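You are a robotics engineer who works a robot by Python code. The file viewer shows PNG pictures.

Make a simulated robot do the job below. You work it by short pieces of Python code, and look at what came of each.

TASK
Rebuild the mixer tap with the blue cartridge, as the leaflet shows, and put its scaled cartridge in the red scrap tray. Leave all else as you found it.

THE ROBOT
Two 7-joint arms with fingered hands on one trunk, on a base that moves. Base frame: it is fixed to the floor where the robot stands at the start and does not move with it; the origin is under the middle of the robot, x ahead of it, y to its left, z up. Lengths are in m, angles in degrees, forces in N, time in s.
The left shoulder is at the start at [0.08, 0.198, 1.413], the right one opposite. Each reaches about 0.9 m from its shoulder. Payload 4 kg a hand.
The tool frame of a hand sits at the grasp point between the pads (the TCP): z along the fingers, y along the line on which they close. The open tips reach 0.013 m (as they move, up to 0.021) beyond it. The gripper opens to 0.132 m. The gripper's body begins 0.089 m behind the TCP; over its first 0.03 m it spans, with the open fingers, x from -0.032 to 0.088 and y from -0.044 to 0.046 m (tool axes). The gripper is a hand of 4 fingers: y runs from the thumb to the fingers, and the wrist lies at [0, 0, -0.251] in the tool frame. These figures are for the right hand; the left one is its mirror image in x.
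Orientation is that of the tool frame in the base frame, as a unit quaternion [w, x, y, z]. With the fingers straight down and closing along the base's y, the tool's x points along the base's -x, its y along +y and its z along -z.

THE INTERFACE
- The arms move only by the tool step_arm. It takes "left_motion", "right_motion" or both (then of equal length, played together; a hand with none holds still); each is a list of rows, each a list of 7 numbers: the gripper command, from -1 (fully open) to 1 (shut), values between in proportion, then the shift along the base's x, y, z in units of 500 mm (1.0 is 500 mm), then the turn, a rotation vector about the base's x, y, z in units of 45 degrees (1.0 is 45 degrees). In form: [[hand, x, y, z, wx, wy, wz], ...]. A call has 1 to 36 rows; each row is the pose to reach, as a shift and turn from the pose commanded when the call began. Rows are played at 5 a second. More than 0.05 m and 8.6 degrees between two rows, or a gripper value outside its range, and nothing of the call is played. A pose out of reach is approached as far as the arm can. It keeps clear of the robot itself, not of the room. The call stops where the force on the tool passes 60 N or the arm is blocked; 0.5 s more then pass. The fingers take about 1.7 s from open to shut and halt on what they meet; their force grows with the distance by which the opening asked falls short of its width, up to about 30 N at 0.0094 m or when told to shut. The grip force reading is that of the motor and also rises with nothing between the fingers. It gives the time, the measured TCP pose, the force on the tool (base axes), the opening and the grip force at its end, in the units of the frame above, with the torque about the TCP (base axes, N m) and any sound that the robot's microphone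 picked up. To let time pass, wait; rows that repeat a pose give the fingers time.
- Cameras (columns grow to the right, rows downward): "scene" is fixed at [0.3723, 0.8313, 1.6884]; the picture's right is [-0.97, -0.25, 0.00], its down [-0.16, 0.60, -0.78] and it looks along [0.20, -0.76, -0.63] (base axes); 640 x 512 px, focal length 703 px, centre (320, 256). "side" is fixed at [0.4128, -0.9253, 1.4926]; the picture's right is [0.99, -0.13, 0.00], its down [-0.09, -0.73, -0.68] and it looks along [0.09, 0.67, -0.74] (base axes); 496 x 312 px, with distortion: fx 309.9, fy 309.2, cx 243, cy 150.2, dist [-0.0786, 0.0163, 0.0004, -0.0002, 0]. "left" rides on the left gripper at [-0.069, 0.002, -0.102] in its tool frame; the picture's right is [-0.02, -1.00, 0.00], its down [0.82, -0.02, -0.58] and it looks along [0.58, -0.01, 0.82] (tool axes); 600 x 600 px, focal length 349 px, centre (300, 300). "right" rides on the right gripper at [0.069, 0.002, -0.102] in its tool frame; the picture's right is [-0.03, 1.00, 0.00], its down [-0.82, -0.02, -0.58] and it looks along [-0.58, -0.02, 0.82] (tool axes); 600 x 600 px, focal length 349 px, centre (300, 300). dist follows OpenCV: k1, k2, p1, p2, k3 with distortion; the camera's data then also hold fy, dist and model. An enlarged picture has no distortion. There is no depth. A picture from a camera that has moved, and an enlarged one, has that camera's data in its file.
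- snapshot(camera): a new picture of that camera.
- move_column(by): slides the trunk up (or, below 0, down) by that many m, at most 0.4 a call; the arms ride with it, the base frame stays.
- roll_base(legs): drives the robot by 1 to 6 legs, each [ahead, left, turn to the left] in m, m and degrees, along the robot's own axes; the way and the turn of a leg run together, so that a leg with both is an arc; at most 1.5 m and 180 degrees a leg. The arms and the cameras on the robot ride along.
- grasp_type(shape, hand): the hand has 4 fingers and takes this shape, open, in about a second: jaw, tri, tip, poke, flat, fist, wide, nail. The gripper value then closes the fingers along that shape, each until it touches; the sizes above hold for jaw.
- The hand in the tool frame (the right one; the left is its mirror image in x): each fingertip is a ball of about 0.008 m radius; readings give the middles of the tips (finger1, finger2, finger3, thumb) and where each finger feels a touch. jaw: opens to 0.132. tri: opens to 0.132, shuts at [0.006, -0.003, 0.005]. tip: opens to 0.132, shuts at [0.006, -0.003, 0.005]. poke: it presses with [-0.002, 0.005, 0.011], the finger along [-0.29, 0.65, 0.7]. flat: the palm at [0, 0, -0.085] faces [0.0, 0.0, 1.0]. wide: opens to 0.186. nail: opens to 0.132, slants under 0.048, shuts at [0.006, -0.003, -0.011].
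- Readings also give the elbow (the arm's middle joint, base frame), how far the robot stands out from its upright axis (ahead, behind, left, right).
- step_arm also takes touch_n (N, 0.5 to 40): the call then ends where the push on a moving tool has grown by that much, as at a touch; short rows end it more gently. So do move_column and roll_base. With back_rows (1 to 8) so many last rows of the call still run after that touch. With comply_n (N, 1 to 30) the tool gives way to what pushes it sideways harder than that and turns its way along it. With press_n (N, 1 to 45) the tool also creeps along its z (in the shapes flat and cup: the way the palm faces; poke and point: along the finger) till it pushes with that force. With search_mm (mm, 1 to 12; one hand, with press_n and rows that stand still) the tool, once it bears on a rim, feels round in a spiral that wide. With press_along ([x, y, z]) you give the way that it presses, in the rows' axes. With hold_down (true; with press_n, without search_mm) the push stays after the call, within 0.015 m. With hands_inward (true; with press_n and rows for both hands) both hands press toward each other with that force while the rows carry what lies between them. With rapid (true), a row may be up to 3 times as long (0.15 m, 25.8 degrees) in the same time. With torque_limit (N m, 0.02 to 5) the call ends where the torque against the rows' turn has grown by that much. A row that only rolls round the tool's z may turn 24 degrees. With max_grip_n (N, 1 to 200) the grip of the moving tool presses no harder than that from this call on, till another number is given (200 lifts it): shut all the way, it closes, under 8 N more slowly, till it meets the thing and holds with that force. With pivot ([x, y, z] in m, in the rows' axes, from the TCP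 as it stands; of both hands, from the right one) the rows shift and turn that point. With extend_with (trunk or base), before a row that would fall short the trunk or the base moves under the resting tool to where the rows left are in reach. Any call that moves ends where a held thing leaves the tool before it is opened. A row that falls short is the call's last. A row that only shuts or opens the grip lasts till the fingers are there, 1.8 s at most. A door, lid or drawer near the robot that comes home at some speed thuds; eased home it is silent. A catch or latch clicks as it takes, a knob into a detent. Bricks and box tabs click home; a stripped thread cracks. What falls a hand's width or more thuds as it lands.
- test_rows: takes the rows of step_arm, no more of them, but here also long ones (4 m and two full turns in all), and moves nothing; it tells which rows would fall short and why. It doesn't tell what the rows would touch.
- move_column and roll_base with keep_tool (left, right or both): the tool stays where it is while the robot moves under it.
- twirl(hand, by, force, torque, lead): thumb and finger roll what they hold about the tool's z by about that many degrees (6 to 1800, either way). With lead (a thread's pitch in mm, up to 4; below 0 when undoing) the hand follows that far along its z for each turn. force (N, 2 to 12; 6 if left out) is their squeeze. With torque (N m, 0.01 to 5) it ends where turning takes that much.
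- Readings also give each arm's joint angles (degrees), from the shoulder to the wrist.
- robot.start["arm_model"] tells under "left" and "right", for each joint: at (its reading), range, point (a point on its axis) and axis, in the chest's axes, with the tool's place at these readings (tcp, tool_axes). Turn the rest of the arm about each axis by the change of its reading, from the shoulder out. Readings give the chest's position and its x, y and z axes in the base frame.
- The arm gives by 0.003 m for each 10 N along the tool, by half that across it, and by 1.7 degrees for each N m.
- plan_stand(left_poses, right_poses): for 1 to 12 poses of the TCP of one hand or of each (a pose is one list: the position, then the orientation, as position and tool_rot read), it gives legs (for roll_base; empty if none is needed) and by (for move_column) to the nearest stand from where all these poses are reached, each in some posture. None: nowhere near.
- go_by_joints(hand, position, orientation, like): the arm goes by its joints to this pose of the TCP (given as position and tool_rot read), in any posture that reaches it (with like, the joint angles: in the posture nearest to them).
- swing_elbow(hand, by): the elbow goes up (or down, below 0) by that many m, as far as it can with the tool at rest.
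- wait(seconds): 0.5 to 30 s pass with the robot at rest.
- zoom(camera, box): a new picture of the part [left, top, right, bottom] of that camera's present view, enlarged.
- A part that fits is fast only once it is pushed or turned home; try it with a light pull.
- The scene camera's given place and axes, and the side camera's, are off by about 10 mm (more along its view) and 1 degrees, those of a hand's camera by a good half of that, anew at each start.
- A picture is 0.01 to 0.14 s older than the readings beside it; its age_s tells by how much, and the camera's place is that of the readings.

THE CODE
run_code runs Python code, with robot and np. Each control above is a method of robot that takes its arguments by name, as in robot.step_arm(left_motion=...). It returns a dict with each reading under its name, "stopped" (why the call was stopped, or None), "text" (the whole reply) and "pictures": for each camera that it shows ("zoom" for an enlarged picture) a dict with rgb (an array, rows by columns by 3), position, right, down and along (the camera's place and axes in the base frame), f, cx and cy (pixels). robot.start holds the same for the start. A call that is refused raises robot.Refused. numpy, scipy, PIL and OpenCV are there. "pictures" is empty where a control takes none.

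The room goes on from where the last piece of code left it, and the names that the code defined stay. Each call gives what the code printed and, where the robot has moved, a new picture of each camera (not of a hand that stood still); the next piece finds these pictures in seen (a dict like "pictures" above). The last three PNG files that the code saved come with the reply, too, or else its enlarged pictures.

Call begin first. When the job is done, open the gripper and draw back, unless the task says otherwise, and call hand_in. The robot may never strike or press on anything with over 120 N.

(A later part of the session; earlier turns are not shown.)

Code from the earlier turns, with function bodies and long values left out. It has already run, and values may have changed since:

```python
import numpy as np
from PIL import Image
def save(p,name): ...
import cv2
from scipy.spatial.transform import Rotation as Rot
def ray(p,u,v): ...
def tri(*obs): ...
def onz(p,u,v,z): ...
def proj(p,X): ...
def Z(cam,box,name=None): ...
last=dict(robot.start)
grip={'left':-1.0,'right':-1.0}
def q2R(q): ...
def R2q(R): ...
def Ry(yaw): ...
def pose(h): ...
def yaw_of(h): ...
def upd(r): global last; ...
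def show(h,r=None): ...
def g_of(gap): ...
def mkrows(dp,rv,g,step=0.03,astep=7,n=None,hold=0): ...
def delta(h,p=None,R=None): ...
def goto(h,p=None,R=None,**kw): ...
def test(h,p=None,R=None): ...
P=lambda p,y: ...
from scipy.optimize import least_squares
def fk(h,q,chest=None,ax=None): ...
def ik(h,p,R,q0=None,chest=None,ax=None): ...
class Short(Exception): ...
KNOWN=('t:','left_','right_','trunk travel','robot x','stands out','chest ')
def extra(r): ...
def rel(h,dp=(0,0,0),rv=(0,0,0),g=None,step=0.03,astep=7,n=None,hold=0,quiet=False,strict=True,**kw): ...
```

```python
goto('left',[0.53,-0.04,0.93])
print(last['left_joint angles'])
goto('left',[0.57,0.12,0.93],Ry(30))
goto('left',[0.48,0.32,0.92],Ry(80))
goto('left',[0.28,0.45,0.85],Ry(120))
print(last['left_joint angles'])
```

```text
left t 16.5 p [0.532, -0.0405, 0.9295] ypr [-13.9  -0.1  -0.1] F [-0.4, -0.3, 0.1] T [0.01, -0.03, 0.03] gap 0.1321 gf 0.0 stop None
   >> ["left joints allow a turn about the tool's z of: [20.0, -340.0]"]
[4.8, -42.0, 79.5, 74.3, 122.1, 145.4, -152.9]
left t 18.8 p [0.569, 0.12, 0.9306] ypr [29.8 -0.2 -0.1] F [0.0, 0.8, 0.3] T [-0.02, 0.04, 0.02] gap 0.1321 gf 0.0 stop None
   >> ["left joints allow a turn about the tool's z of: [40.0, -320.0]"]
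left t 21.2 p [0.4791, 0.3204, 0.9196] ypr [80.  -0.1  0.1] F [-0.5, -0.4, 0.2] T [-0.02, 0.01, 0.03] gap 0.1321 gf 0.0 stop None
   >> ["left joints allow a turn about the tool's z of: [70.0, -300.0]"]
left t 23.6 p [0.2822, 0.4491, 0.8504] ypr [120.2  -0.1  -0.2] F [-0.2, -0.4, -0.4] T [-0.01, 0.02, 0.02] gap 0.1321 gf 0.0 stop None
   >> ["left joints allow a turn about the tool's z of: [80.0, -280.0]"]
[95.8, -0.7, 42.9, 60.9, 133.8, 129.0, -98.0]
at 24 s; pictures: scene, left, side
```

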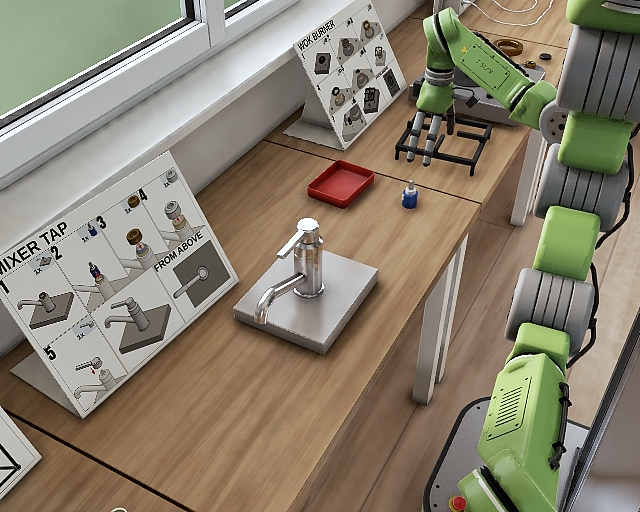

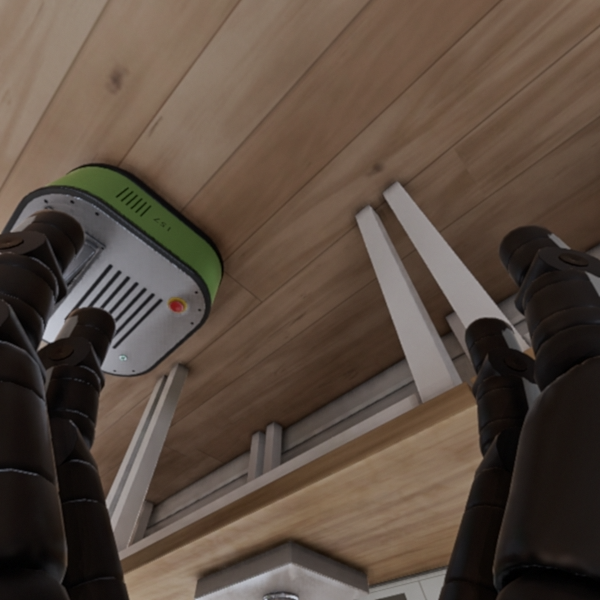

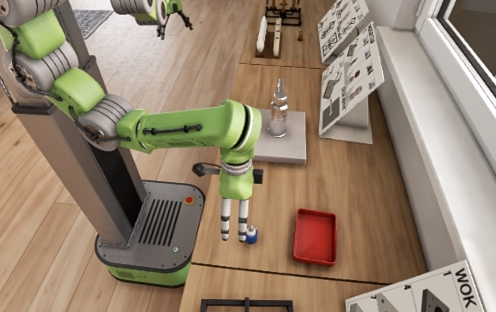

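```python
KNOWN=KNOWN+('right joints allow','left joints allow')
def ZC(cam,X,half,name=None):
    p=robot.snapshot(camera=cam)['pictures'][cam]
    u,v=proj(p,X);H,W=p['rgb'].shape[:2]
    hw=half;hh=half*H/W
    u=np.clip(u,hw,W-hw);v=np.clip(v,hh,H-hh)
    z=Z(cam,[u-hw,v-hh,u+hw,v+hh],name); z['full']=p
    z['tcp']=pose(cam) if cam in('left','right') else None
    return z
def montage(zs,name,cols=2):
    ims=[np.asarray(z['rgb'] if isinstance(z,dict) else z) for z in zs]
    h=max(i.shape[0] for i in ims);w=max(i.shape[1] for i in ims)
    rows=(len(ims)+cols-1)//cols
    M=np.zeros((rows*h,cols*w,3),np.uint8)
    for k,i in enumerate(ims): M[(k//cols)*h:(k//cols)*h+i.shape[0],(k%cols)*w:(k%cols)*w+i.shape[1]]=i
    Image.fromarray(M).save(name)
C=np.array([0.481,-0.544,0.765])
cal=[]
for p,y in (([0.481,-0.544,0.86],-14),([0.481,-0.544,0.81],-14),([0.481,-0.544,0.81],66),([0.481,-0.544,0.81],146)):
    goto('right',p,Ry(y),astep=8); robot.wait(seconds=0.5); upd(robot.wait(seconds=0.5))
    cal.append(ZC('right',C,75))
montage(cal,'a.png'); print(last['right_joint angles'])
```

```text
right t 25.2 p [0.482, -0.5457, 0.859] ypr [-13.9   0.2  -0. ] F [0.0, 0.7, 0.0] T [-0.02, -0.01, 0.03] gap 0.1319 gf 0.0 stop None
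right t 27.2 p [0.4809, -0.5447, 0.8097] ypr [-14.   -0.2   0.3] F [0.1, 0.4, -0.2] T [-0.01, 0.01, 0.03] gap 0.1319 gf 0.1 stop None
right t 31.0 p [0.4802, -0.5445, 0.8099] ypr [66.2 -0.2  0. ] F [-0.6, 0.4, -1.0] T [-0.01, -0.01, 0.0] gap 0.1319 gf 0.0 stop None
right t 34.5 p [0.4806, -0.5448, 0.8102] ypr [145.9   0.6  -0.1] F [0.0, -0.2, -1.2] T [-0.01, -0.03, 0.0] gap 0.1319 gf 0.0 stop None
[11.6, -13.4, 48.8, 62.3, 139.1, 120.0, -122.6]
at 35 s; pictures: scene, right, side, a.png
```

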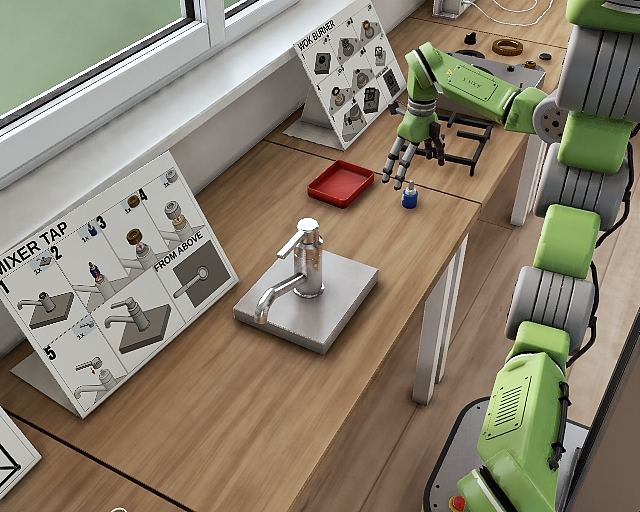

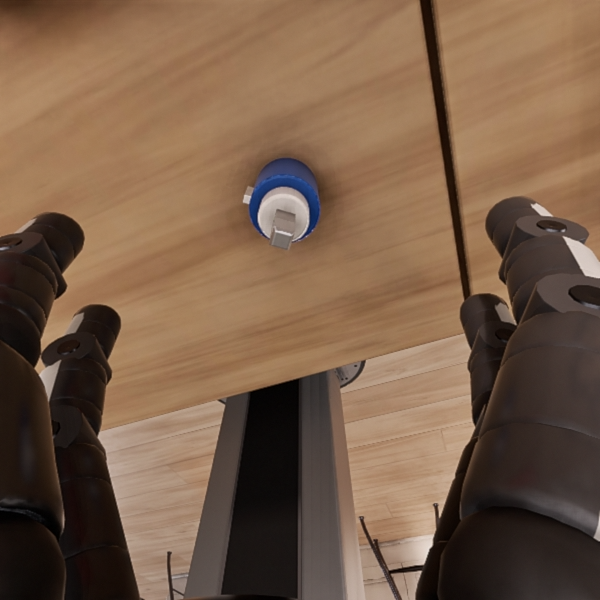

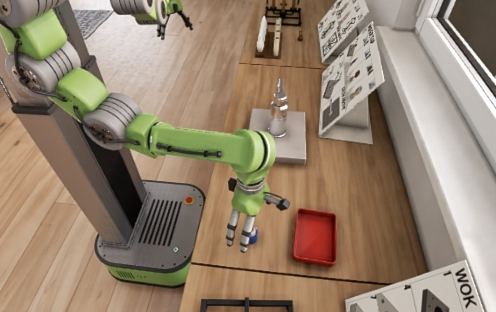

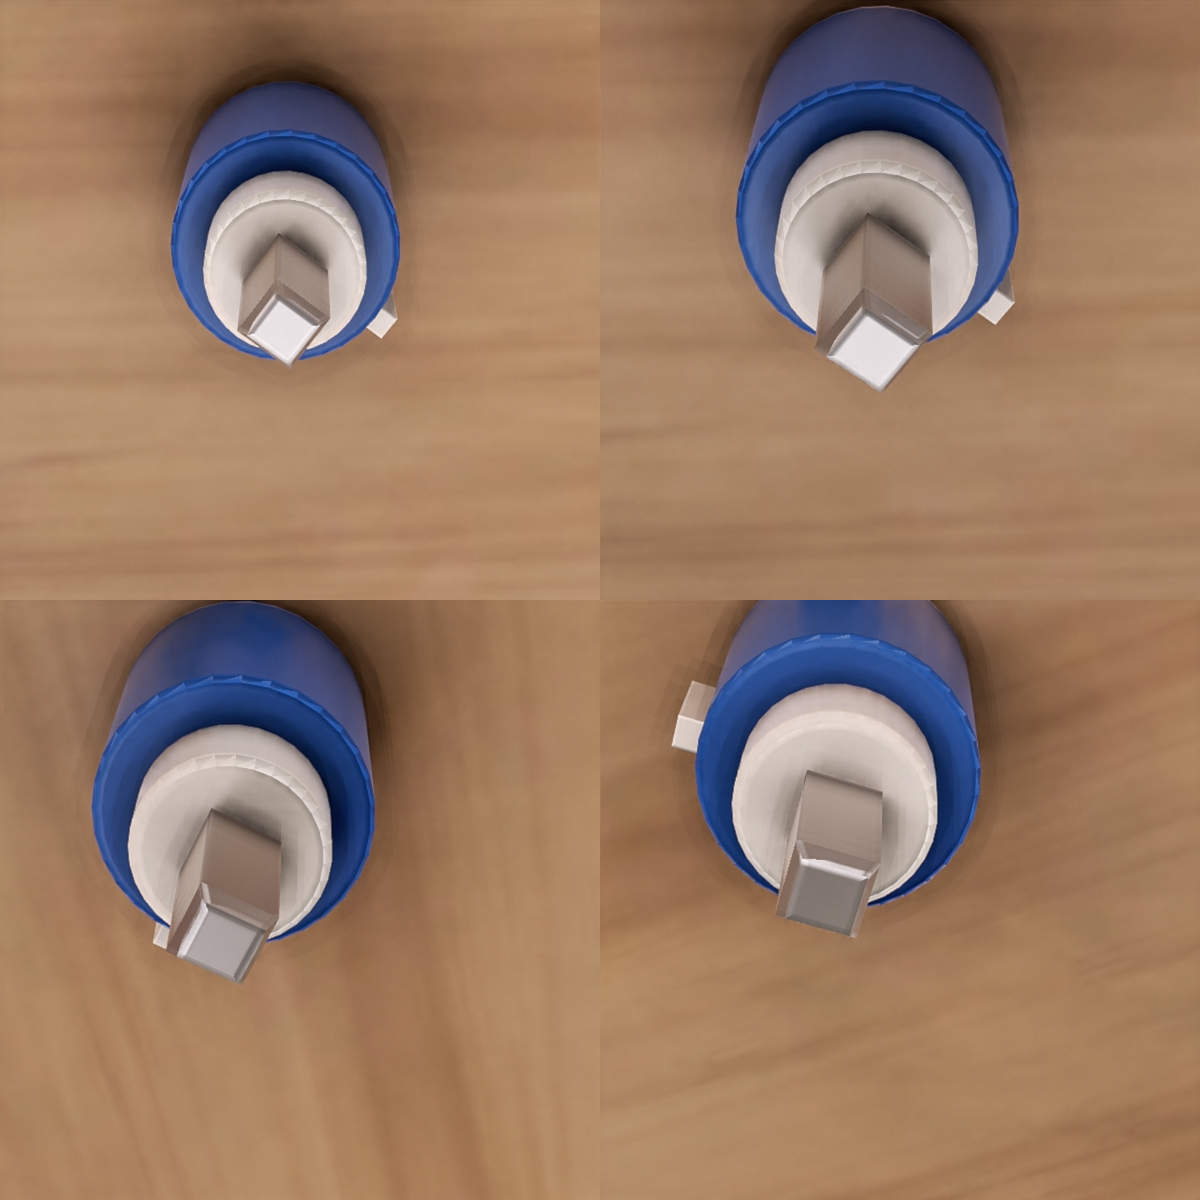

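```python
def tilt(yaw,pitch,roll=0): return Ry(yaw)*Rot.from_euler('yx',[pitch,roll],degrees=True)
for p,R in (([0.481,-0.544,0.81],Ry(66)),([0.481,-0.544,0.81],Ry(-14)),([0.481,-0.544,0.81],Ry(-94)),([0.46,-0.46,0.87],Ry(-94)),([0.42,-0.55,0.87],Ry(-94)),([0.54,-0.55,0.87],Ry(-94)),([0.54,-0.55,0.88],Ry(-14)),([0.42,-0.53,0.81],Ry(-14)),([0.50,-0.49,0.88],Ry(-14)),([0.481,-0.544,0.795],Ry(-14))):
    goto('right',p,R,astep=8,quiet=True); upd(robot.wait(seconds=0.5))
    cal.append(ZC('right',C,75))
montage([cv2.resize(z['rgb'],(300,300)) for z in cal],'a.png',5); show('right')
```

```text
right t 58.8 p [0.4812, -0.5465, 0.7944] ypr [-14.2  -0.2  -0.1] F [-0.5, -0.5, 0.5] T [-0.02, -0.01, -0.03] gap 0.1319 gf 0.1 stop None
at 59 s; pictures: scene, right, side, a.png
```

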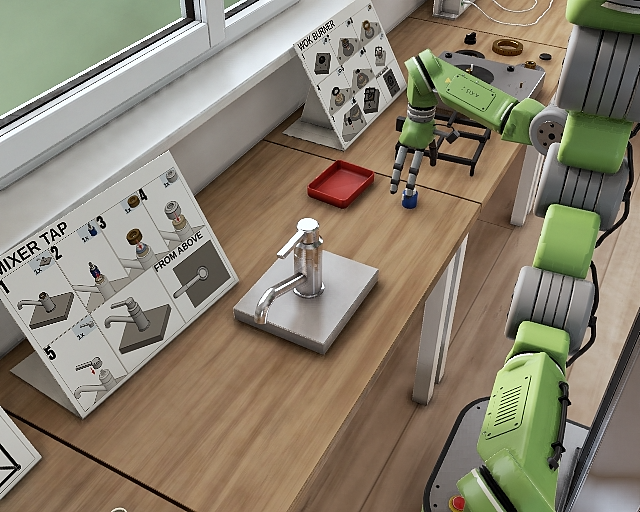

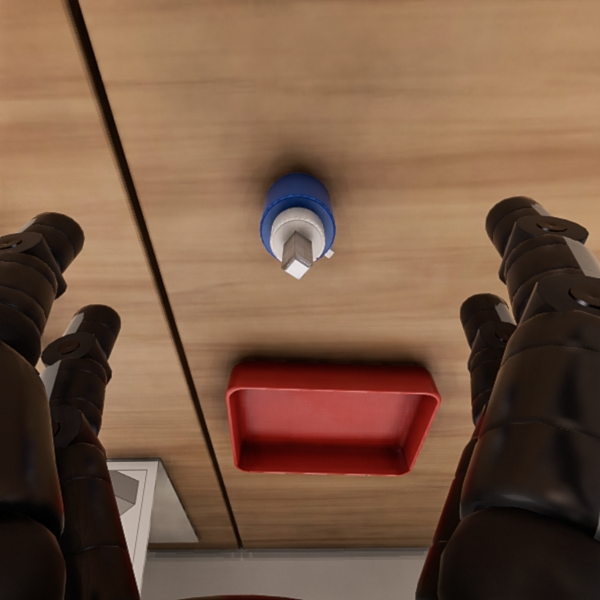

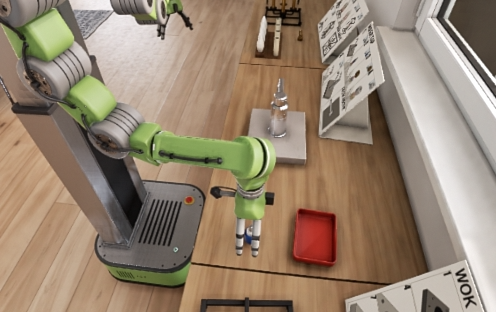

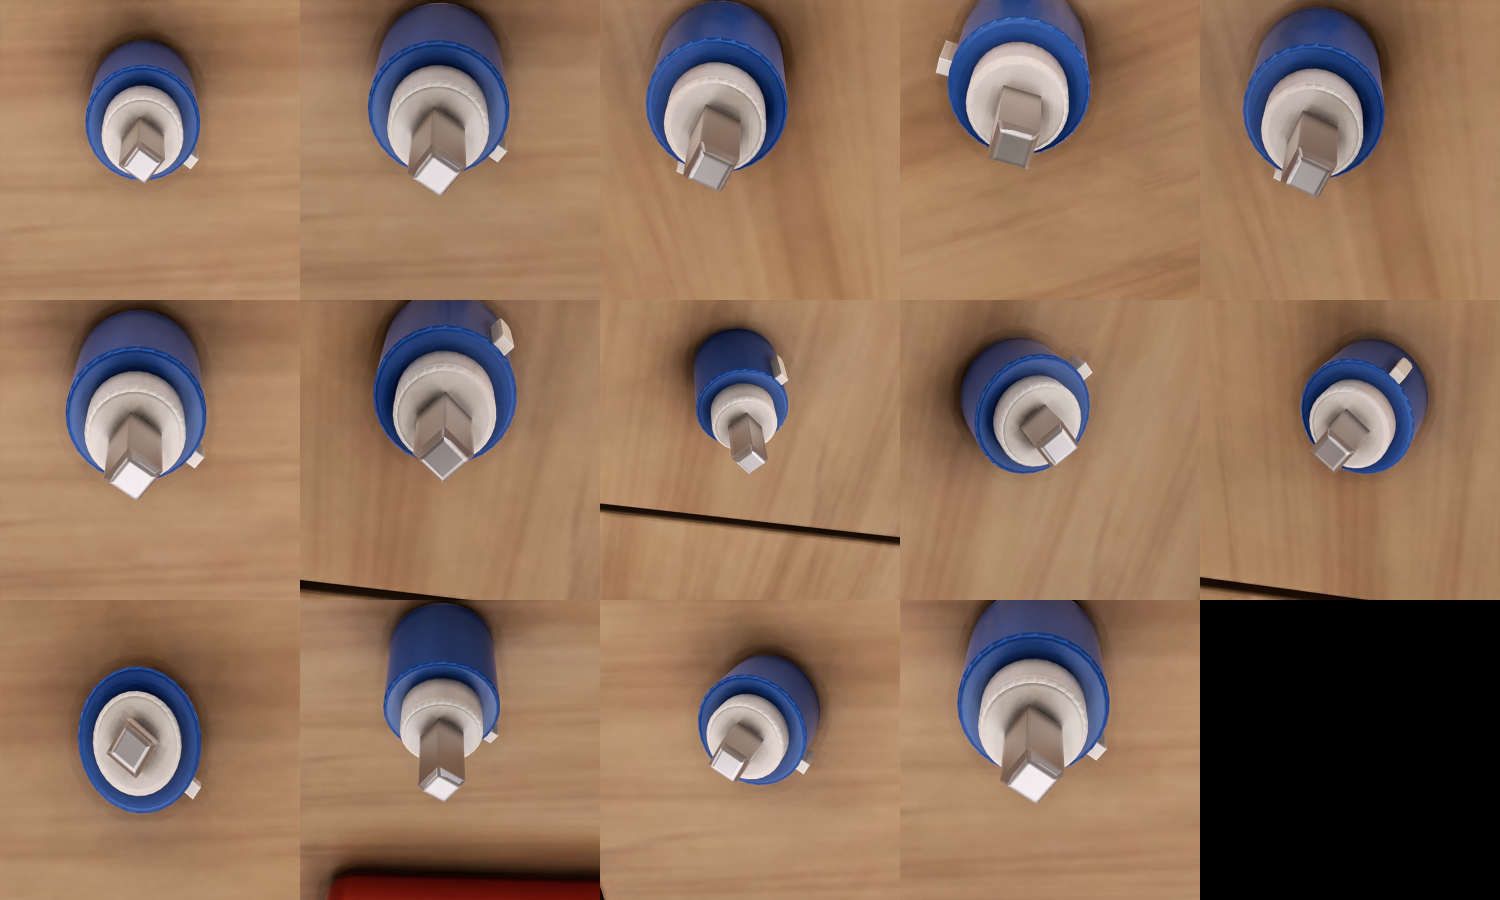

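```python
def corr(p,c):
    A=np.array([p['right'],p['down'],p['along']]).T
    U,_,Vt=np.linalg.svd(A);A=U@Vt
    B=A@Rot.from_rotvec(c[3:6]).as_matrix()
    q=dict(p);q['position']=np.array(p['position'])+A@c[:3];q['right'],q['down'],q['along']=B.T
    return q
def projN(p,X):
    q=np.atleast_2d(X)-np.array(p['position']);z=q@p['along']
    return np.c_[p['cx']+p['f']*(q@p['right'])/z,p['cy']+p.get('fy',p['f'])*(q@p['down'])/z]
TH=np.radians(np.arange(0,360,3))
def circ(x,y,z,r): return np.c_[x+r*np.cos(TH),y+r*np.sin(TH),np.full(len(TH),z)]
def bluesupport(z):
    im=z['rgb'].astype(float);m=((im[...,2]-im[...,0])>0)&(im[...,2]>im[...,1]+3)
    m=cv2.morphologyEx(m.astype(np.uint8),cv2.MORPH_OPEN,np.ones((3,3)))
    strong=(im[...,2]-im[...,0])>25
    m=m&cv2.dilate(strong.astype(np.uint8),np.ones((15,15)))
    v,u=np.nonzero(m);pts=np.c_[u,v]+0.5;out=[]
    for a in np.radians(np.arange(0,360,6)):
        d=np.array([np.cos(a),np.sin(a)]);s=pts@d;k=s.argmax();o=pts[k]+d*7
        if not(3<o[0]<597 and 3<o[1]<597): continue
        t=np.array([-d[1],d[0]]);ok=True
        for off in(-10,0,10):
            oo=np.clip(o+t*off,0,599);c=im[int(oo[1]),int(oo[0])]
            if not(c[0]>1.35*c[2]): ok=False
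        if ok: out.append((d[0],d[1],s[k]+0.5))
    return np.array(out)
sup=[bluesupport(z) for z in cal]
def res(x,per=False):
    c=x[:6];cx,cy,z0,z1,r=x[6:11];X=np.r_[circ(cx,cy,z0,r),circ(cx,cy,z1,r)];o=[]
    for z,s in zip(cal,sup):
        uv=projN(corr(z,c),X);o.append((uv@s[:,:2].T).max(0)-s[:,2])
    if per: return o
    return np.r_[np.concatenate(o),c[:3]/0.005*8,c[3:]/0.01*8]
s=least_squares(res,np.r_[np.zeros(6),0.481,-0.544,0.715,0.75,0.016],loss='soft_l1',f_scale=3,x_scale=0.01)
print(s.x[:3],np.degrees(s.x[3:6]),s.x[6:]);print([round(float(np.sqrt((e**2).mean())),1) for e in res(s.x,True)])
CR=s.x[:6].copy();BL=s.x[6:].copy()
for z,sp in zip(cal,sup):
    e=None
    uv=projN(corr(z,CR),np.r_[circ(BL[0],BL[1],BL[2],BL[4]),circ(BL[0],BL[1],BL[3],BL[4])]);e=(uv@sp[:,:2].T).max(0)-sp[:,2]
    sh=np.linalg.lstsq(np.c_[sp[:,:2],np.ones(len(e))],e,rcond=None)[0];print(sh,end=';')
```

```text
[ 0.0052  0.0044 -0.0005] [-0.077  -0.1355  0.3533] [ 0.4847 -0.5434  0.7161  0.7478  0.0178]
[6.4, 6.0, 3.0, 2.7, 7.0, 3.1, 5.0, 2.5, 4.4, 3.6, 2.2, 2.9, 2.6, 4.8]
[-8.1191  3.4909 -0.5732];[-2.4126  7.4713 -0.2755];[ 1.4274  2.4194 -1.0064];[0.352  0.768  1.5735];[ 4.3441 -8.9217 -0.212 ];[ 1.077  -2.873   0.2615];[-2.2972 -4.9659  2.5991];[ 1.7473  1.2967 -0.131 ];[ 2.0117 -4.6719  0.9029];[-1.801  -4.4138 -0.2054];[ 1.0654  2.8978 -0.2911];[-2.6667 -3.4975 -0.8487];[ 1.3765 -0.0448  0.0936];[1.2132 5.0407 0.3824];
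at 59 s; pictures: none, as the robot has not moved
```

```python
CC={'right':CR,'left':np.zeros(6),'scene':np.zeros(6),'side':np.zeros(6)}
def K(p,cam='right'): return corr(p,CC[cam])
def draw(p,curves,name=None,col=(0,255,0),im=None):
    im=np.ascontiguousarray(p['rgb']).copy() if im is None else im
    for c in curves:
        uv=projN(p,c)-0.5
        if len(uv)==1: cv2.drawMarker(im,tuple(int(round(a)) for a in uv[0]),col,cv2.MARKER_CROSS,12,1)
        else: cv2.polylines(im,[np.round(uv*16).astype(np.int32)],True,col,1,cv2.LINE_AA,4)
    if name: Image.fromarray(im).save(name)
    return im
p=K(cal[-1]['full']);P0,R0=cal[-1]['tcp'];im=p['rgb'].copy()
for t in last['right_fingertips']:
    X=P0+R0.apply(t);u,v=proj(p,X);d=(X-p['position'])@p['along']
    cv2.circle(im,(int(u),int(v)),int(0.008*349/d),(0,255,0),1)
Image.fromarray(im).save('a.png')
k=[K(z) for z in cal]
print('stem top',tri((k[0],285,330),(k[1],275,350),(k[2],220,340),(k[3],222,297),(k[10],264,293),(k[11],285,368)))
print('lug top',tri((k[0],382,322),(k[1],396,307),(k[3],86,134),(k[10],386,378)))
for i in (0,1,3,10):
    print(i,onz(k[i],*{0:(382,322),1:(396,307),3:(86,134),10:(386,378)}[i],0.746))
x,y=BL[:2]
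montage([draw(k[i],[circ(x,y,0.716,0.0175),circ(x,y,0.748,0.0175),circ(x,y,0.748,0.012),circ(x,y,0.758,0.012),np.array([[x,y,0.780]])]) for i in (7,11,10,5)],'b.png')
```

```text
stem top (array([ 0.4849, -0.5428,  0.7806]), [0.0009, 0.0003, 0.0009, 0.0002, 0.0011, 0.0006])
lug top (array([ 0.5   , -0.5312,  0.746 ]), [0.0009, 0.0001, 0.0002, 0.0008])
0 [ 0.5003 -0.5304  0.746 ]
1 [ 0.5001 -0.5313  0.746 ]
3 [ 0.5002 -0.5314  0.746 ]
10 [ 0.4995 -0.5318  0.746 ]
at 59 s; pictures: a.png, b.png
```

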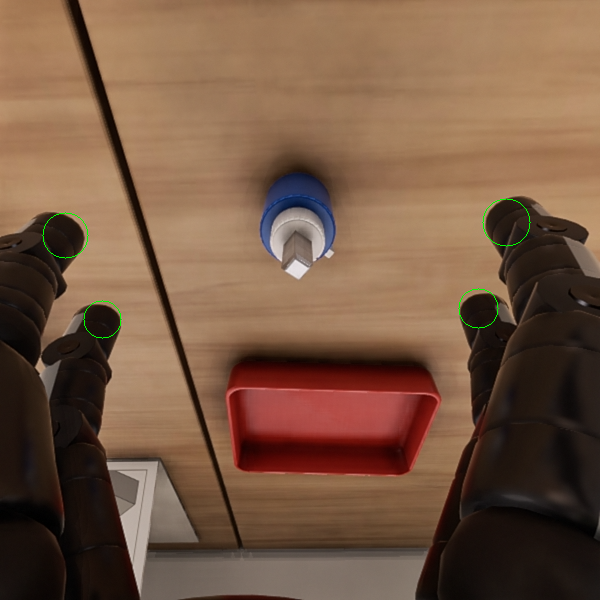

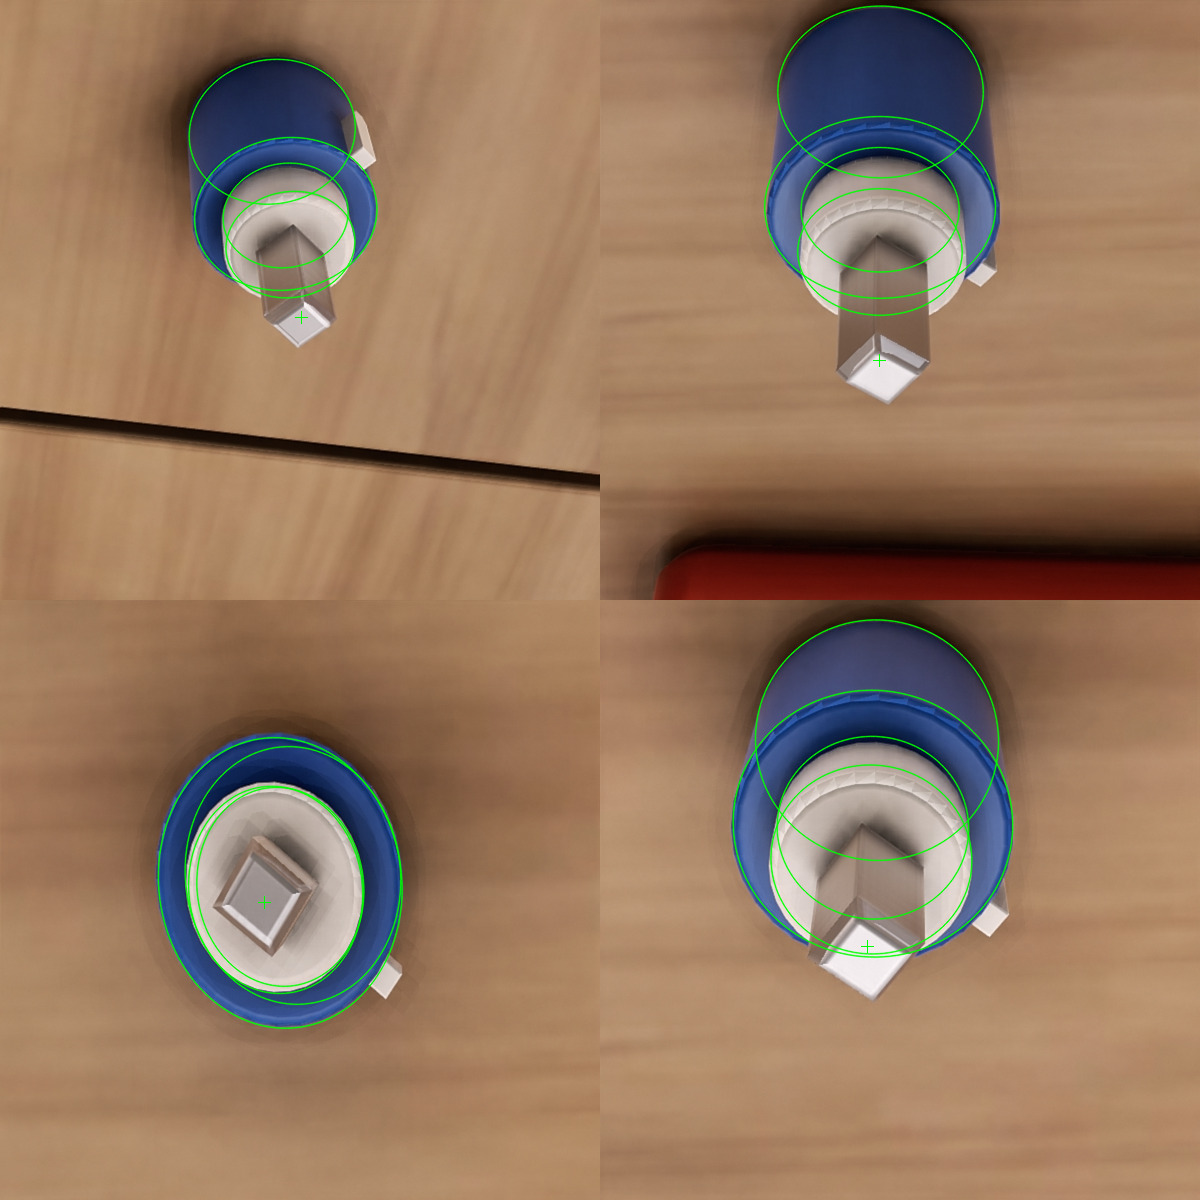

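```python
goto('right',[0.50,-0.52,0.92]); goto('right',[0.56,-0.36,0.95])
T0=np.array([0.63,-0.185,0.87]);tv=[]
for p,R in (([0.53,-0.17,0.93],Ry(-14)),([0.63,-0.19,0.96],Ry(-14)),([0.63,-0.19,0.96],Ry(76)),([0.61,-0.27,0.94],Ry(76))):
    goto('right',p,R,astep=8); upd(robot.wait(seconds=0.5))
    tv.append(ZC('right',T0,150))
montage(tv,'a.png'); print(last['right_joint angles'])
```

```text
right t 60.2 p [0.5004, -0.5209, 0.9201] ypr [-14.2  -0.4  -0.2] F [0.1, 1.4, -0.9] T [-0.01, 0.04, 0.02] gap 0.1319 gf 0.2 stop None
right t 61.9 p [0.5586, -0.3579, 0.9476] ypr [-14.4  -0.2  -0.3] F [0.5, 0.4, -0.5] T [0.0, 0.01, -0.03] gap 0.1319 gf 0.0 stop None
right t 63.8 p [0.5318, -0.1707, 0.9303] ypr [-13.7  -0.1   0. ] F [0.1, 0.1, 1.5] T [0.01, -0.01, -0.02] gap 0.1319 gf 0.1 stop None
right t 65.6 p [0.628, -0.1898, 0.9621] ypr [-14.3   0.    0. ] F [0.4, 0.2, 0.0] T [0.0, 0.01, 0.03] gap 0.1319 gf 0.0 stop None
right t 69.0 p [0.632, -0.1916, 0.9585] ypr [76.   0.   0.3] F [-0.2, 1.3, -0.7] T [0.01, -0.03, 0.01] gap 0.1319 gf 0.1 stop None
right t 70.6 p [0.6093, -0.2705, 0.9417] ypr [76.2 -0.1 -0.1] F [-0.1, 0.0, -0.2] T [0.01, -0.01, -0.03] gap 0.1319 gf 0.1 stop None
[-25.7, 13.7, 42.6, 56.2, 120.6, 147.1, -33.9]
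at 71 s; pictures: scene, right, side, a.png
```

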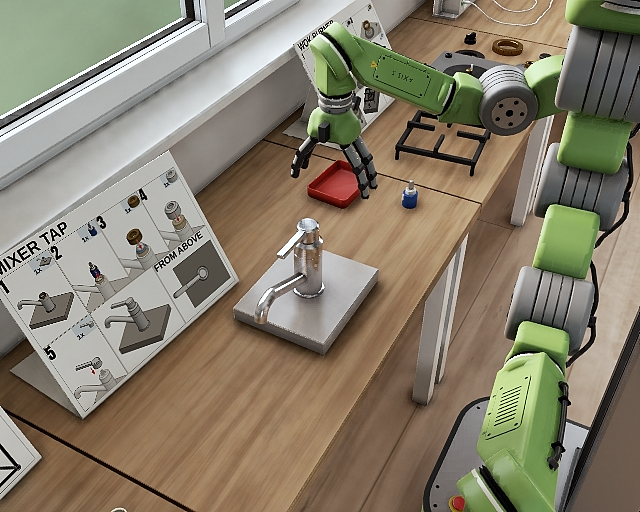

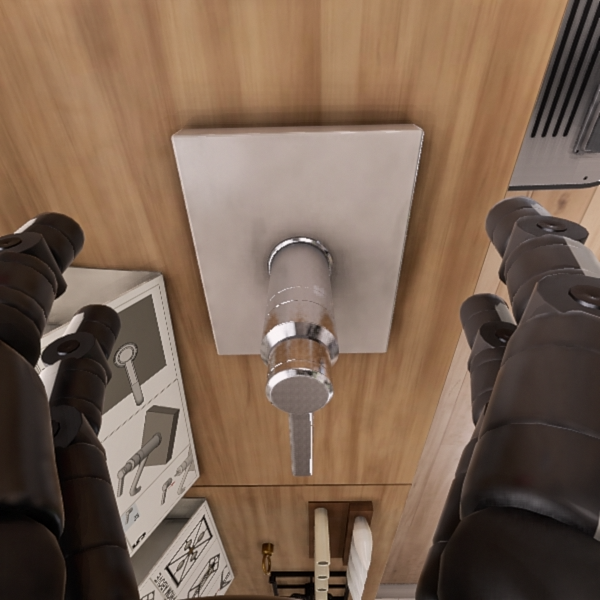

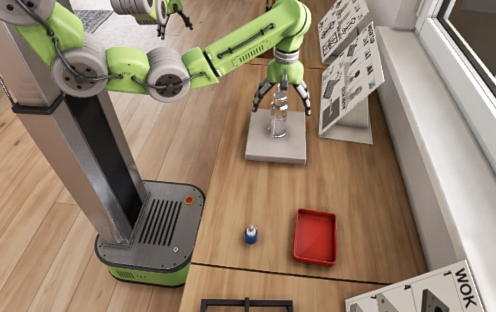

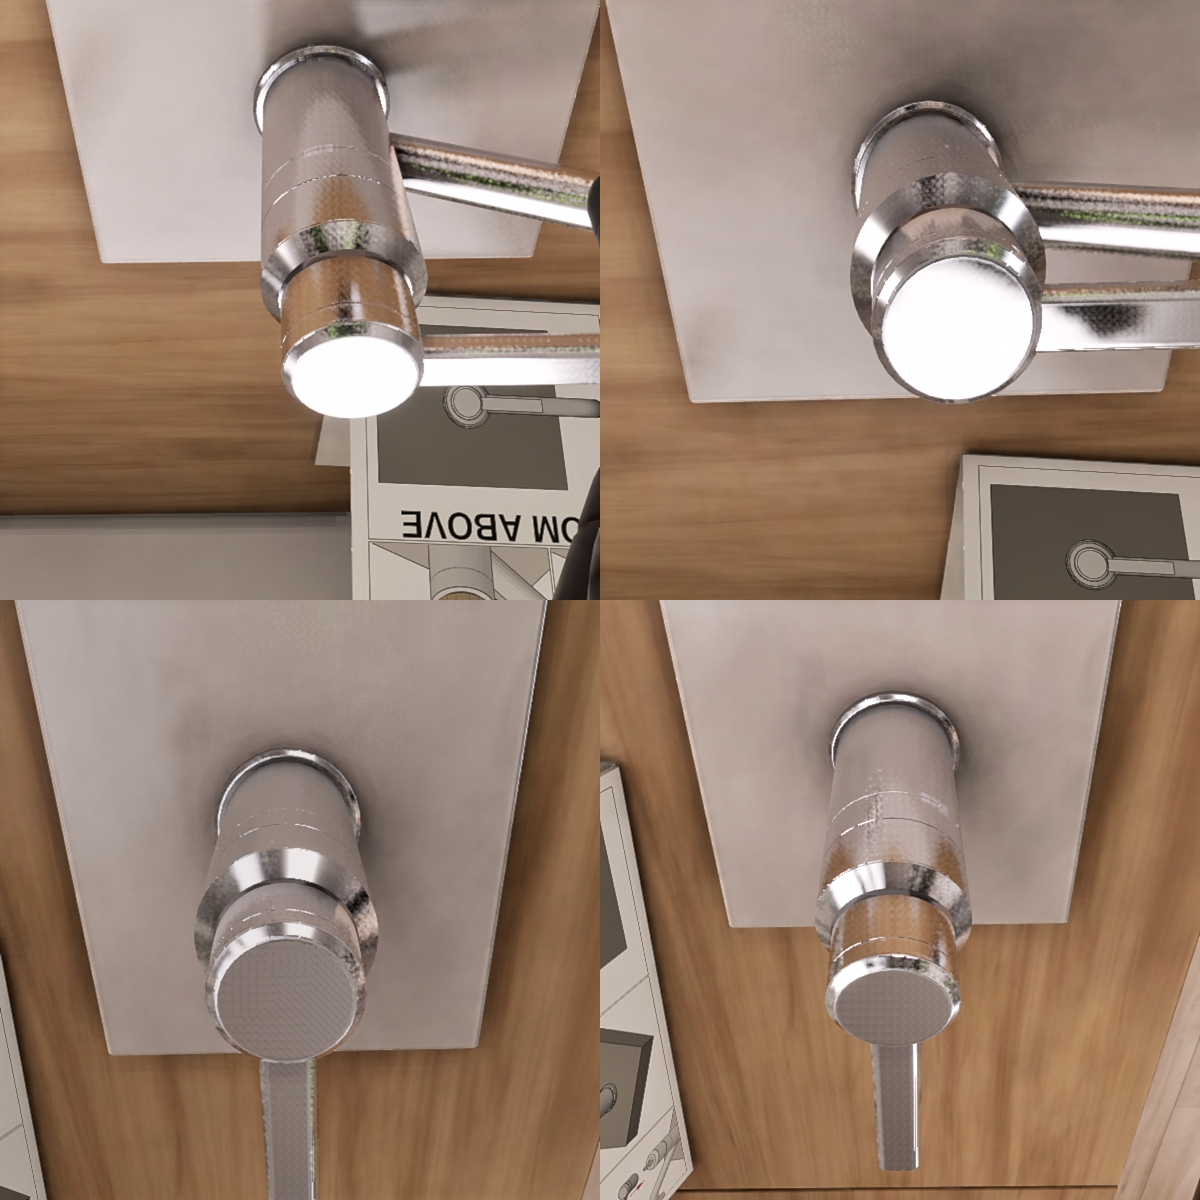

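```python
k=[K(z) for z in tv]
top=tri((k[0],354,376),(k[1],358,328),(k[2],286,399),(k[3],293,406));print(top)
x,y,zt=top[0]
def zr(p,u,v,r,x,y):
    o,d=ray(p,u,v);a=d[:2]@d[:2];b=2*(o[:2]-[x,y])@d[:2];c=(o[:2]-[x,y])@(o[:2]-[x,y])-r*r
    t=(-b-np.sqrt(b*b-4*a*c))/(2*a);return (o+d*t)[2]
def sil(p,u,v,x,y):
    o,d=ray(p,u,v);n=np.array([-d[1],d[0]])/np.linalg.norm(d[:2]);t=(np.array([x,y])-o[:2])@d[:2]/(d[:2]@d[:2])
    return round(float((o[:2]-[x,y])@n),4),round(float((o+d*t)[2]),4)
print('hub',sil(k[3],226,390,x,y),sil(k[3],361,390,x,y),sil(k[0],281,365,x,y),sil(k[0],423,365,x,y))
print('cover',sil(k[3],215,315,x,y),sil(k[3],372,315,x,y),sil(k[0],261,275,x,y),sil(k[0],427,275,x,y))
print('flange',sil(k[3],231,145,x,y),sil(k[3],360,145,x,y),sil(k[0],254,100,x,y),sil(k[0],390,100,x,y))
for v in (192,215,262): print('body line',v,zr(k[3],293,v,0.028,x,y))
for v in (295,338,354): print('hub line',v,zr(k[3],293,v,0.021,x,y))
f3=K(tv[3]['full'])
print('plate',tri((k[0],101,262),(k[1],91,401),(f3,172,137)),tri((k[0],533,257),(k[1],561,391),(k[2],108,453),(k[3],131,326)))
print('lever tip',onz(k[3],298,568,zt-0.003))
refS=ZC('scene',[0.64,-0.16,0.89],64);refD=ZC('side',[0.635,-0.19,0.85],42)
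montage([refS,refD],'b.png')
montage([draw(p,[circ(x,y,zt,0.018),circ(x,y,zt-0.003,0.021),circ(x,y,0.742,0.032)]) for p in k],'a.png')
```

```text
(array([ 0.6336, -0.1676,  0.9064]), [0.001, 0.0005, 0.0007, 0.0009])
hub (-0.0201, 0.9016) (0.0218, 0.9018) (-0.0204, 0.9031) (0.02, 0.908)
cover (-0.0265, 0.87) (0.0282, 0.8704) (-0.0264, 0.8664) (0.0275, 0.8752)
flange (-0.0294, 0.7535) (0.0332, 0.7556) (-0.0304, 0.7492) (0.0318, 0.7666)
body line 192 0.8292815457357219
body line 215 0.8441266068451596
body line 262 0.8705301597284776
hub line 295 0.8786198124355705
hub line 338 0.8977359840938957
hub line 354 0.9041850013487833
plate (array([ 0.6984, -0.3058,  0.75  ]), [0.0005, 0.0007, 0.0009]) (array([ 0.7593, -0.0771,  0.7479]), [0.002, 0.0006, 0.0016, 0.0019])
lever tip [ 0.6577 -0.0719  0.9034]
at 71 s; pictures: b.png, a.png
```

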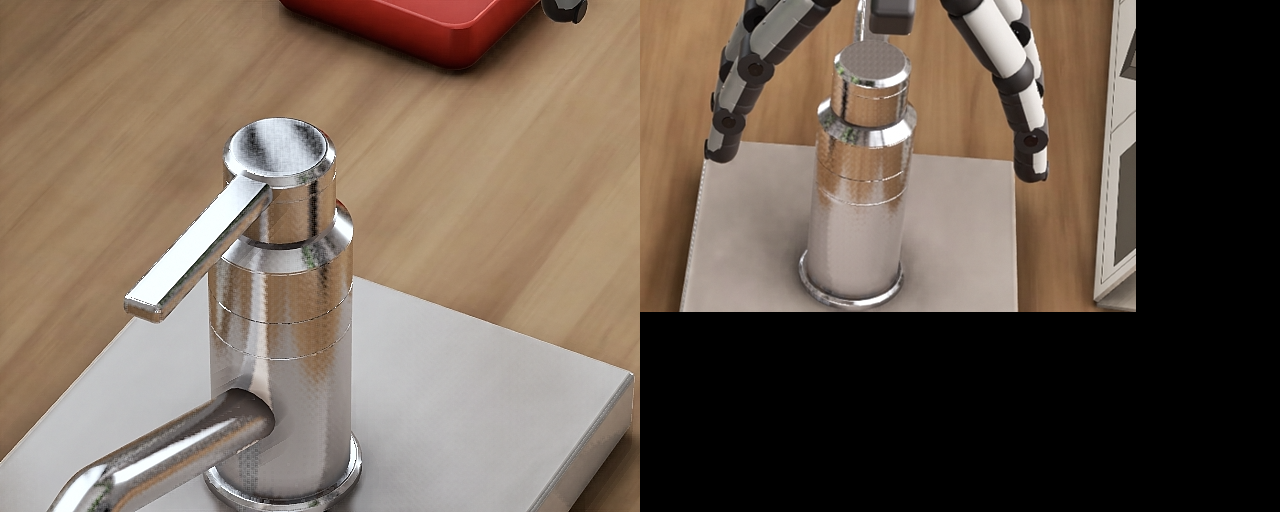

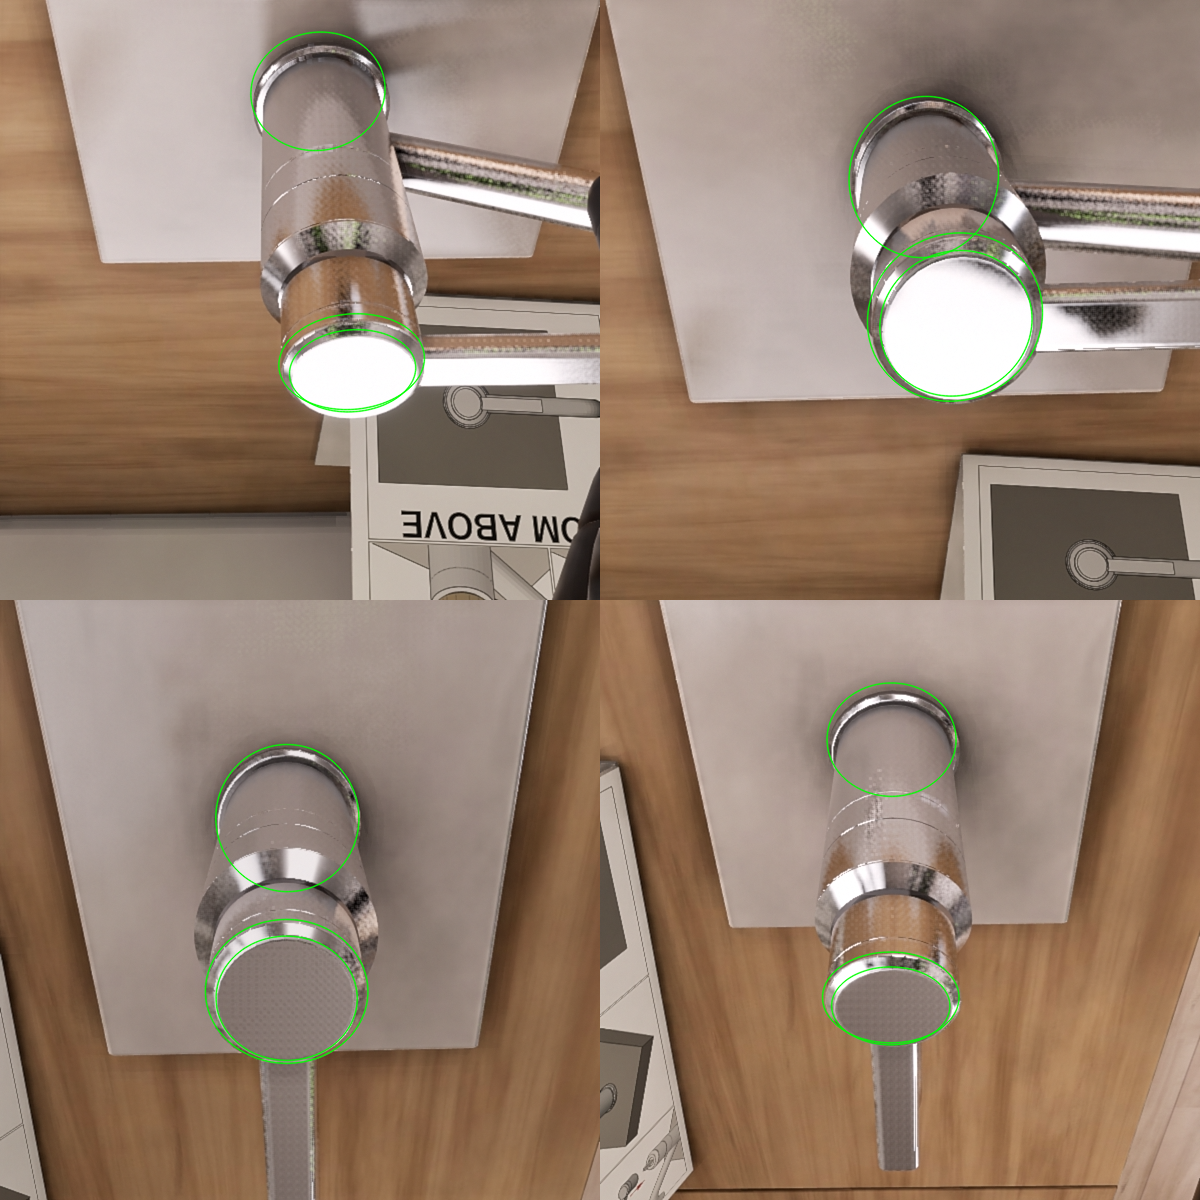

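```python
TAP=np.array([0.6336,-0.1674])
def fine(h,p=None,R=None,tol=0.0008,atol=0.4,it=3,**kw):
    goto(h,p,R,quiet=True,hold=1,**kw)
    for i in range(it):
        dp,rv=delta(h,p,R)
        if np.linalg.norm(dp)<tol and np.linalg.norm(rv)<atol: break
        rel(h,dp*0.8,rv*0.8,quiet=True,hold=1)
    show(h)
def setgap(h,gap,**kw): return rel(h,g=g_of(gap),hold=2,**kw)
def T(z): return [TAP[0],TAP[1],z]
setgap('right',0.065)
fine('right',T(0.94),Ry(76))
fine('right',T(0.896),Ry(76),step=0.015)
a=ZC('right',T(0.89),150);b=ZC('scene',[0.64,-0.16,0.89],64);c=ZC('side',[0.635,-0.19,0.85],42)
montage([a,b,c],'a.png',3); print(last['right_fingertips'])
```

```text
right t 73.0 p [0.6092, -0.2704, 0.9418] ypr [76.2 -0.  -0.2] F [-0.4, -0.3, 1.4] T [0.01, 0.01, -0.04] gap 0.0653 gf 0.0 stop None
right t 76.9 p [0.6327, -0.1673, 0.9412] ypr [76.2  0.1 -0.1] F [-0.5, 0.2, 0.5] T [0.02, -0.03, -0.01] gap 0.0653 gf 0.1 stop None
right t 78.7 p [0.634, -0.1669, 0.8956] ypr [76.2  0.1 -0.1] F [-0.1, 0.3, -0.5] T [0.01, 0.02, 0.01] gap 0.0653 gf 0.0 stop None
[[0.018, 0.04, 0.0047], [-0.0179, 0.0395, 0.0052], [-0.0172, -0.0398, 0.0052], [0.018, -0.0411, 0.0056]]
at 79 s; pictures: scene, right, side, a.png
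```

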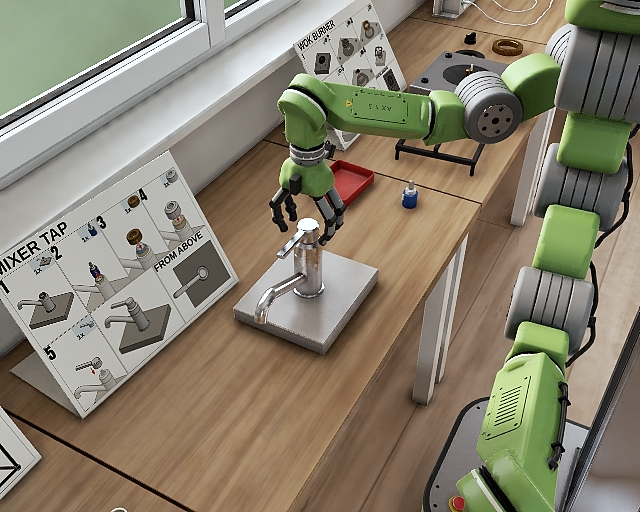

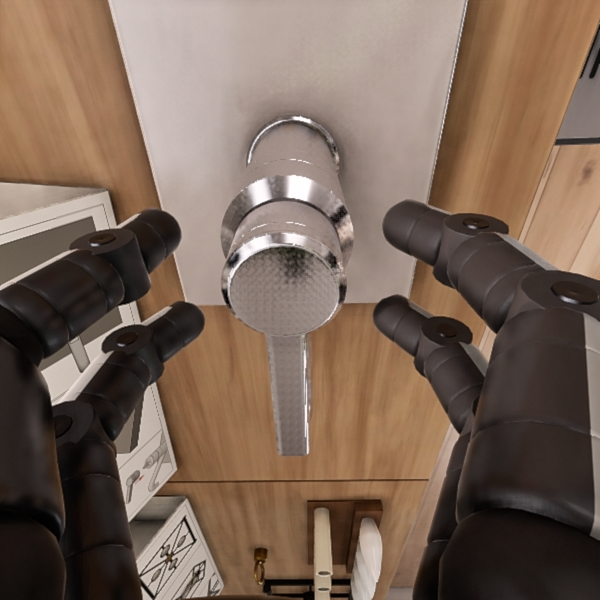

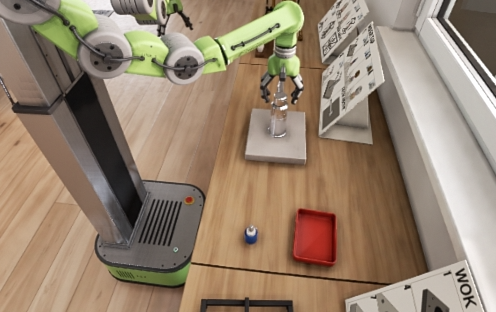

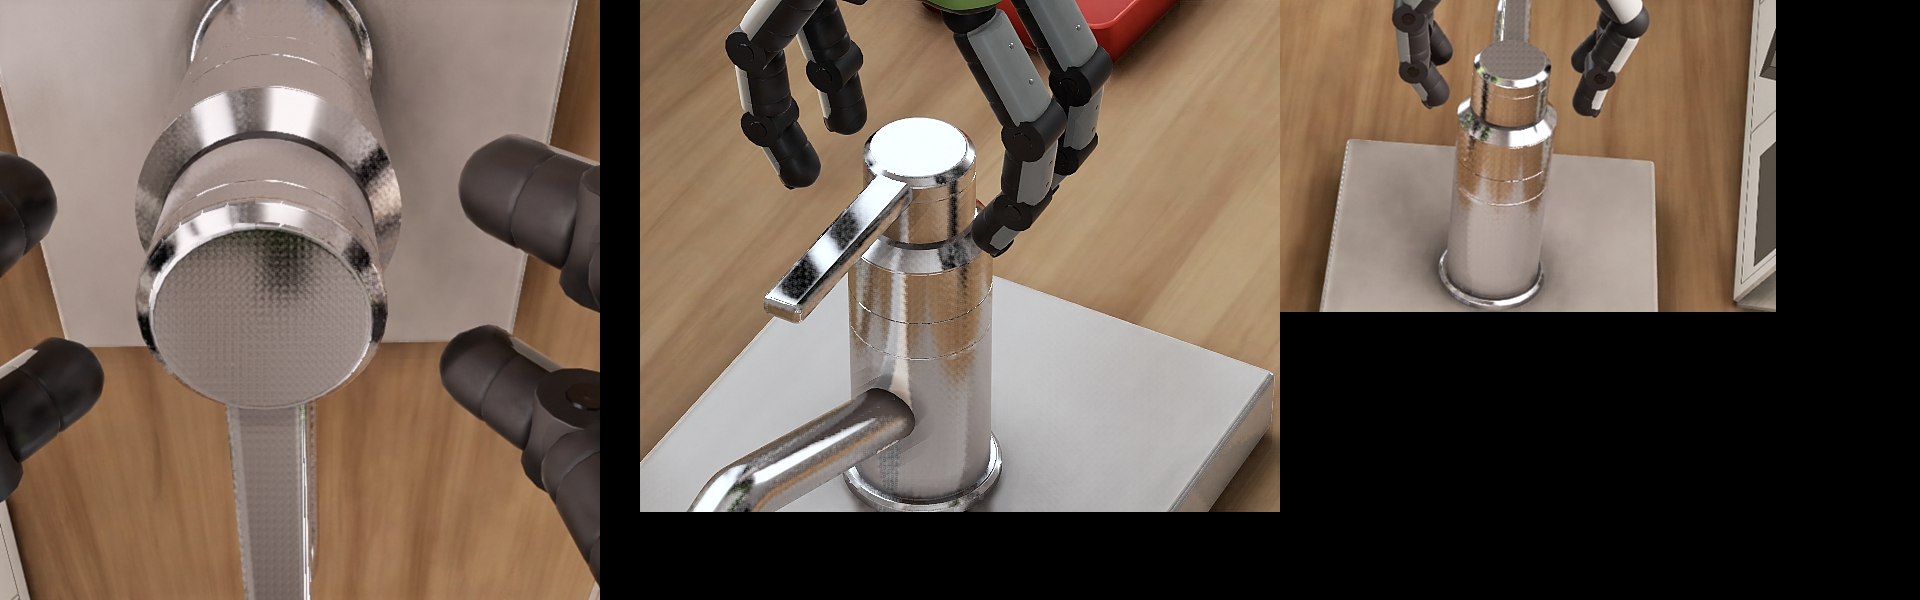

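```python
KNOWN=tuple(k for k in KNOWN)
def touchinfo(h='right'): print([l for l in last['text'].split('\n') if l.startswith(h) and any(w in l for w in('finger','touch','feel'))])
r=rel('right',g=1,hold=3,max_grip_n=20); print(r['text'])
leverGrip=ZC('right',T(0.89),150,'a.png')
```

```text
right t 82.1 p [0.6341, -0.1674, 0.8935] ypr [76.2  0.2 -0. ] F [2.2, 3.5, -4.1] T [-0.03, 0.02, 0.0] gap 0.0212 gf 20.0 stop None
t: 82.1
left_position: [0.2836, 0.4498, 0.851]
left_tool_rot: [-0.001, 0.867, -0.499, -0.001]
left_contact_force: [0.8, 0.0, -0.7]
left_mean force: [0.1, -0.04, -0.11]
left_wrist_torque: [-0.01, 0.03, 0.0]
left_finger_gap: 0.1321
left_gripper_force: 0.0
left_shape: jaw
left_fingertips: [[-0.0182, 0.0739, 0.0048], [0.018, 0.0739, 0.0053], [0.0181, -0.0745, 0.0039], [-0.0186, -0.0743, 0.0055]]
left_joint angles: [95.9, -1.8, 45.0, 59.5, 134.3, 128.2, -97.6]
left_elbow: [0.2356, 0.145, 1.0705]
right_position: [0.6341, -0.1674, 0.8935]
right_tool_rot: [-0.001, -0.617, 0.787, -0.001]
right_contact_force: [2.2, 3.5, -4.1]
right_mean force: [0.93, 0.42, -0.28]
right_wrist_torque: [-0.03, 0.02, 0.0]
right_finger_gap: 0.0212
right_gripper_force: 20.0
right_shape: jaw
right_fingertips: [[0.0181, 0.0185, 0.0046], [-0.0182, 0.0163, 0.0037], [-0.0173, -0.0175, 0.0033], [0.0186, -0.0179, 0.0048]]
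right_touch: [[0.0147, 0.0152, 0.0029], [-0.0137, 0.0148, 0.0033], [-0.0149, -0.0142, 0.0038], [0.0153, -0.0148, 0.0031]]
right_joint angles: [-35.9, 31.2, 20.7, 50.5, 134.2, 128.1, -10.0]
right_elbow: [0.3469, -0.2819, 1.1194]
right joints allow a turn about the tool's z of: [180.0, -170.0]
trunk travel left (down, up): [-0.746, 0.094]
robot x, y, heading: [0.0914, -0.1605, -13.9]
stands out: [0.586, 0.275, 0.718, 0.288]
chest position: [0.0968, -0.1596, 1.3364]
chest axes: [[0.9705, -0.2412, -0.0029], [0.2411, 0.9705, -0.003], [0.0036, 0.0022, 1.0]]
at 82 s; pictures: scene, right, side, a.png
```

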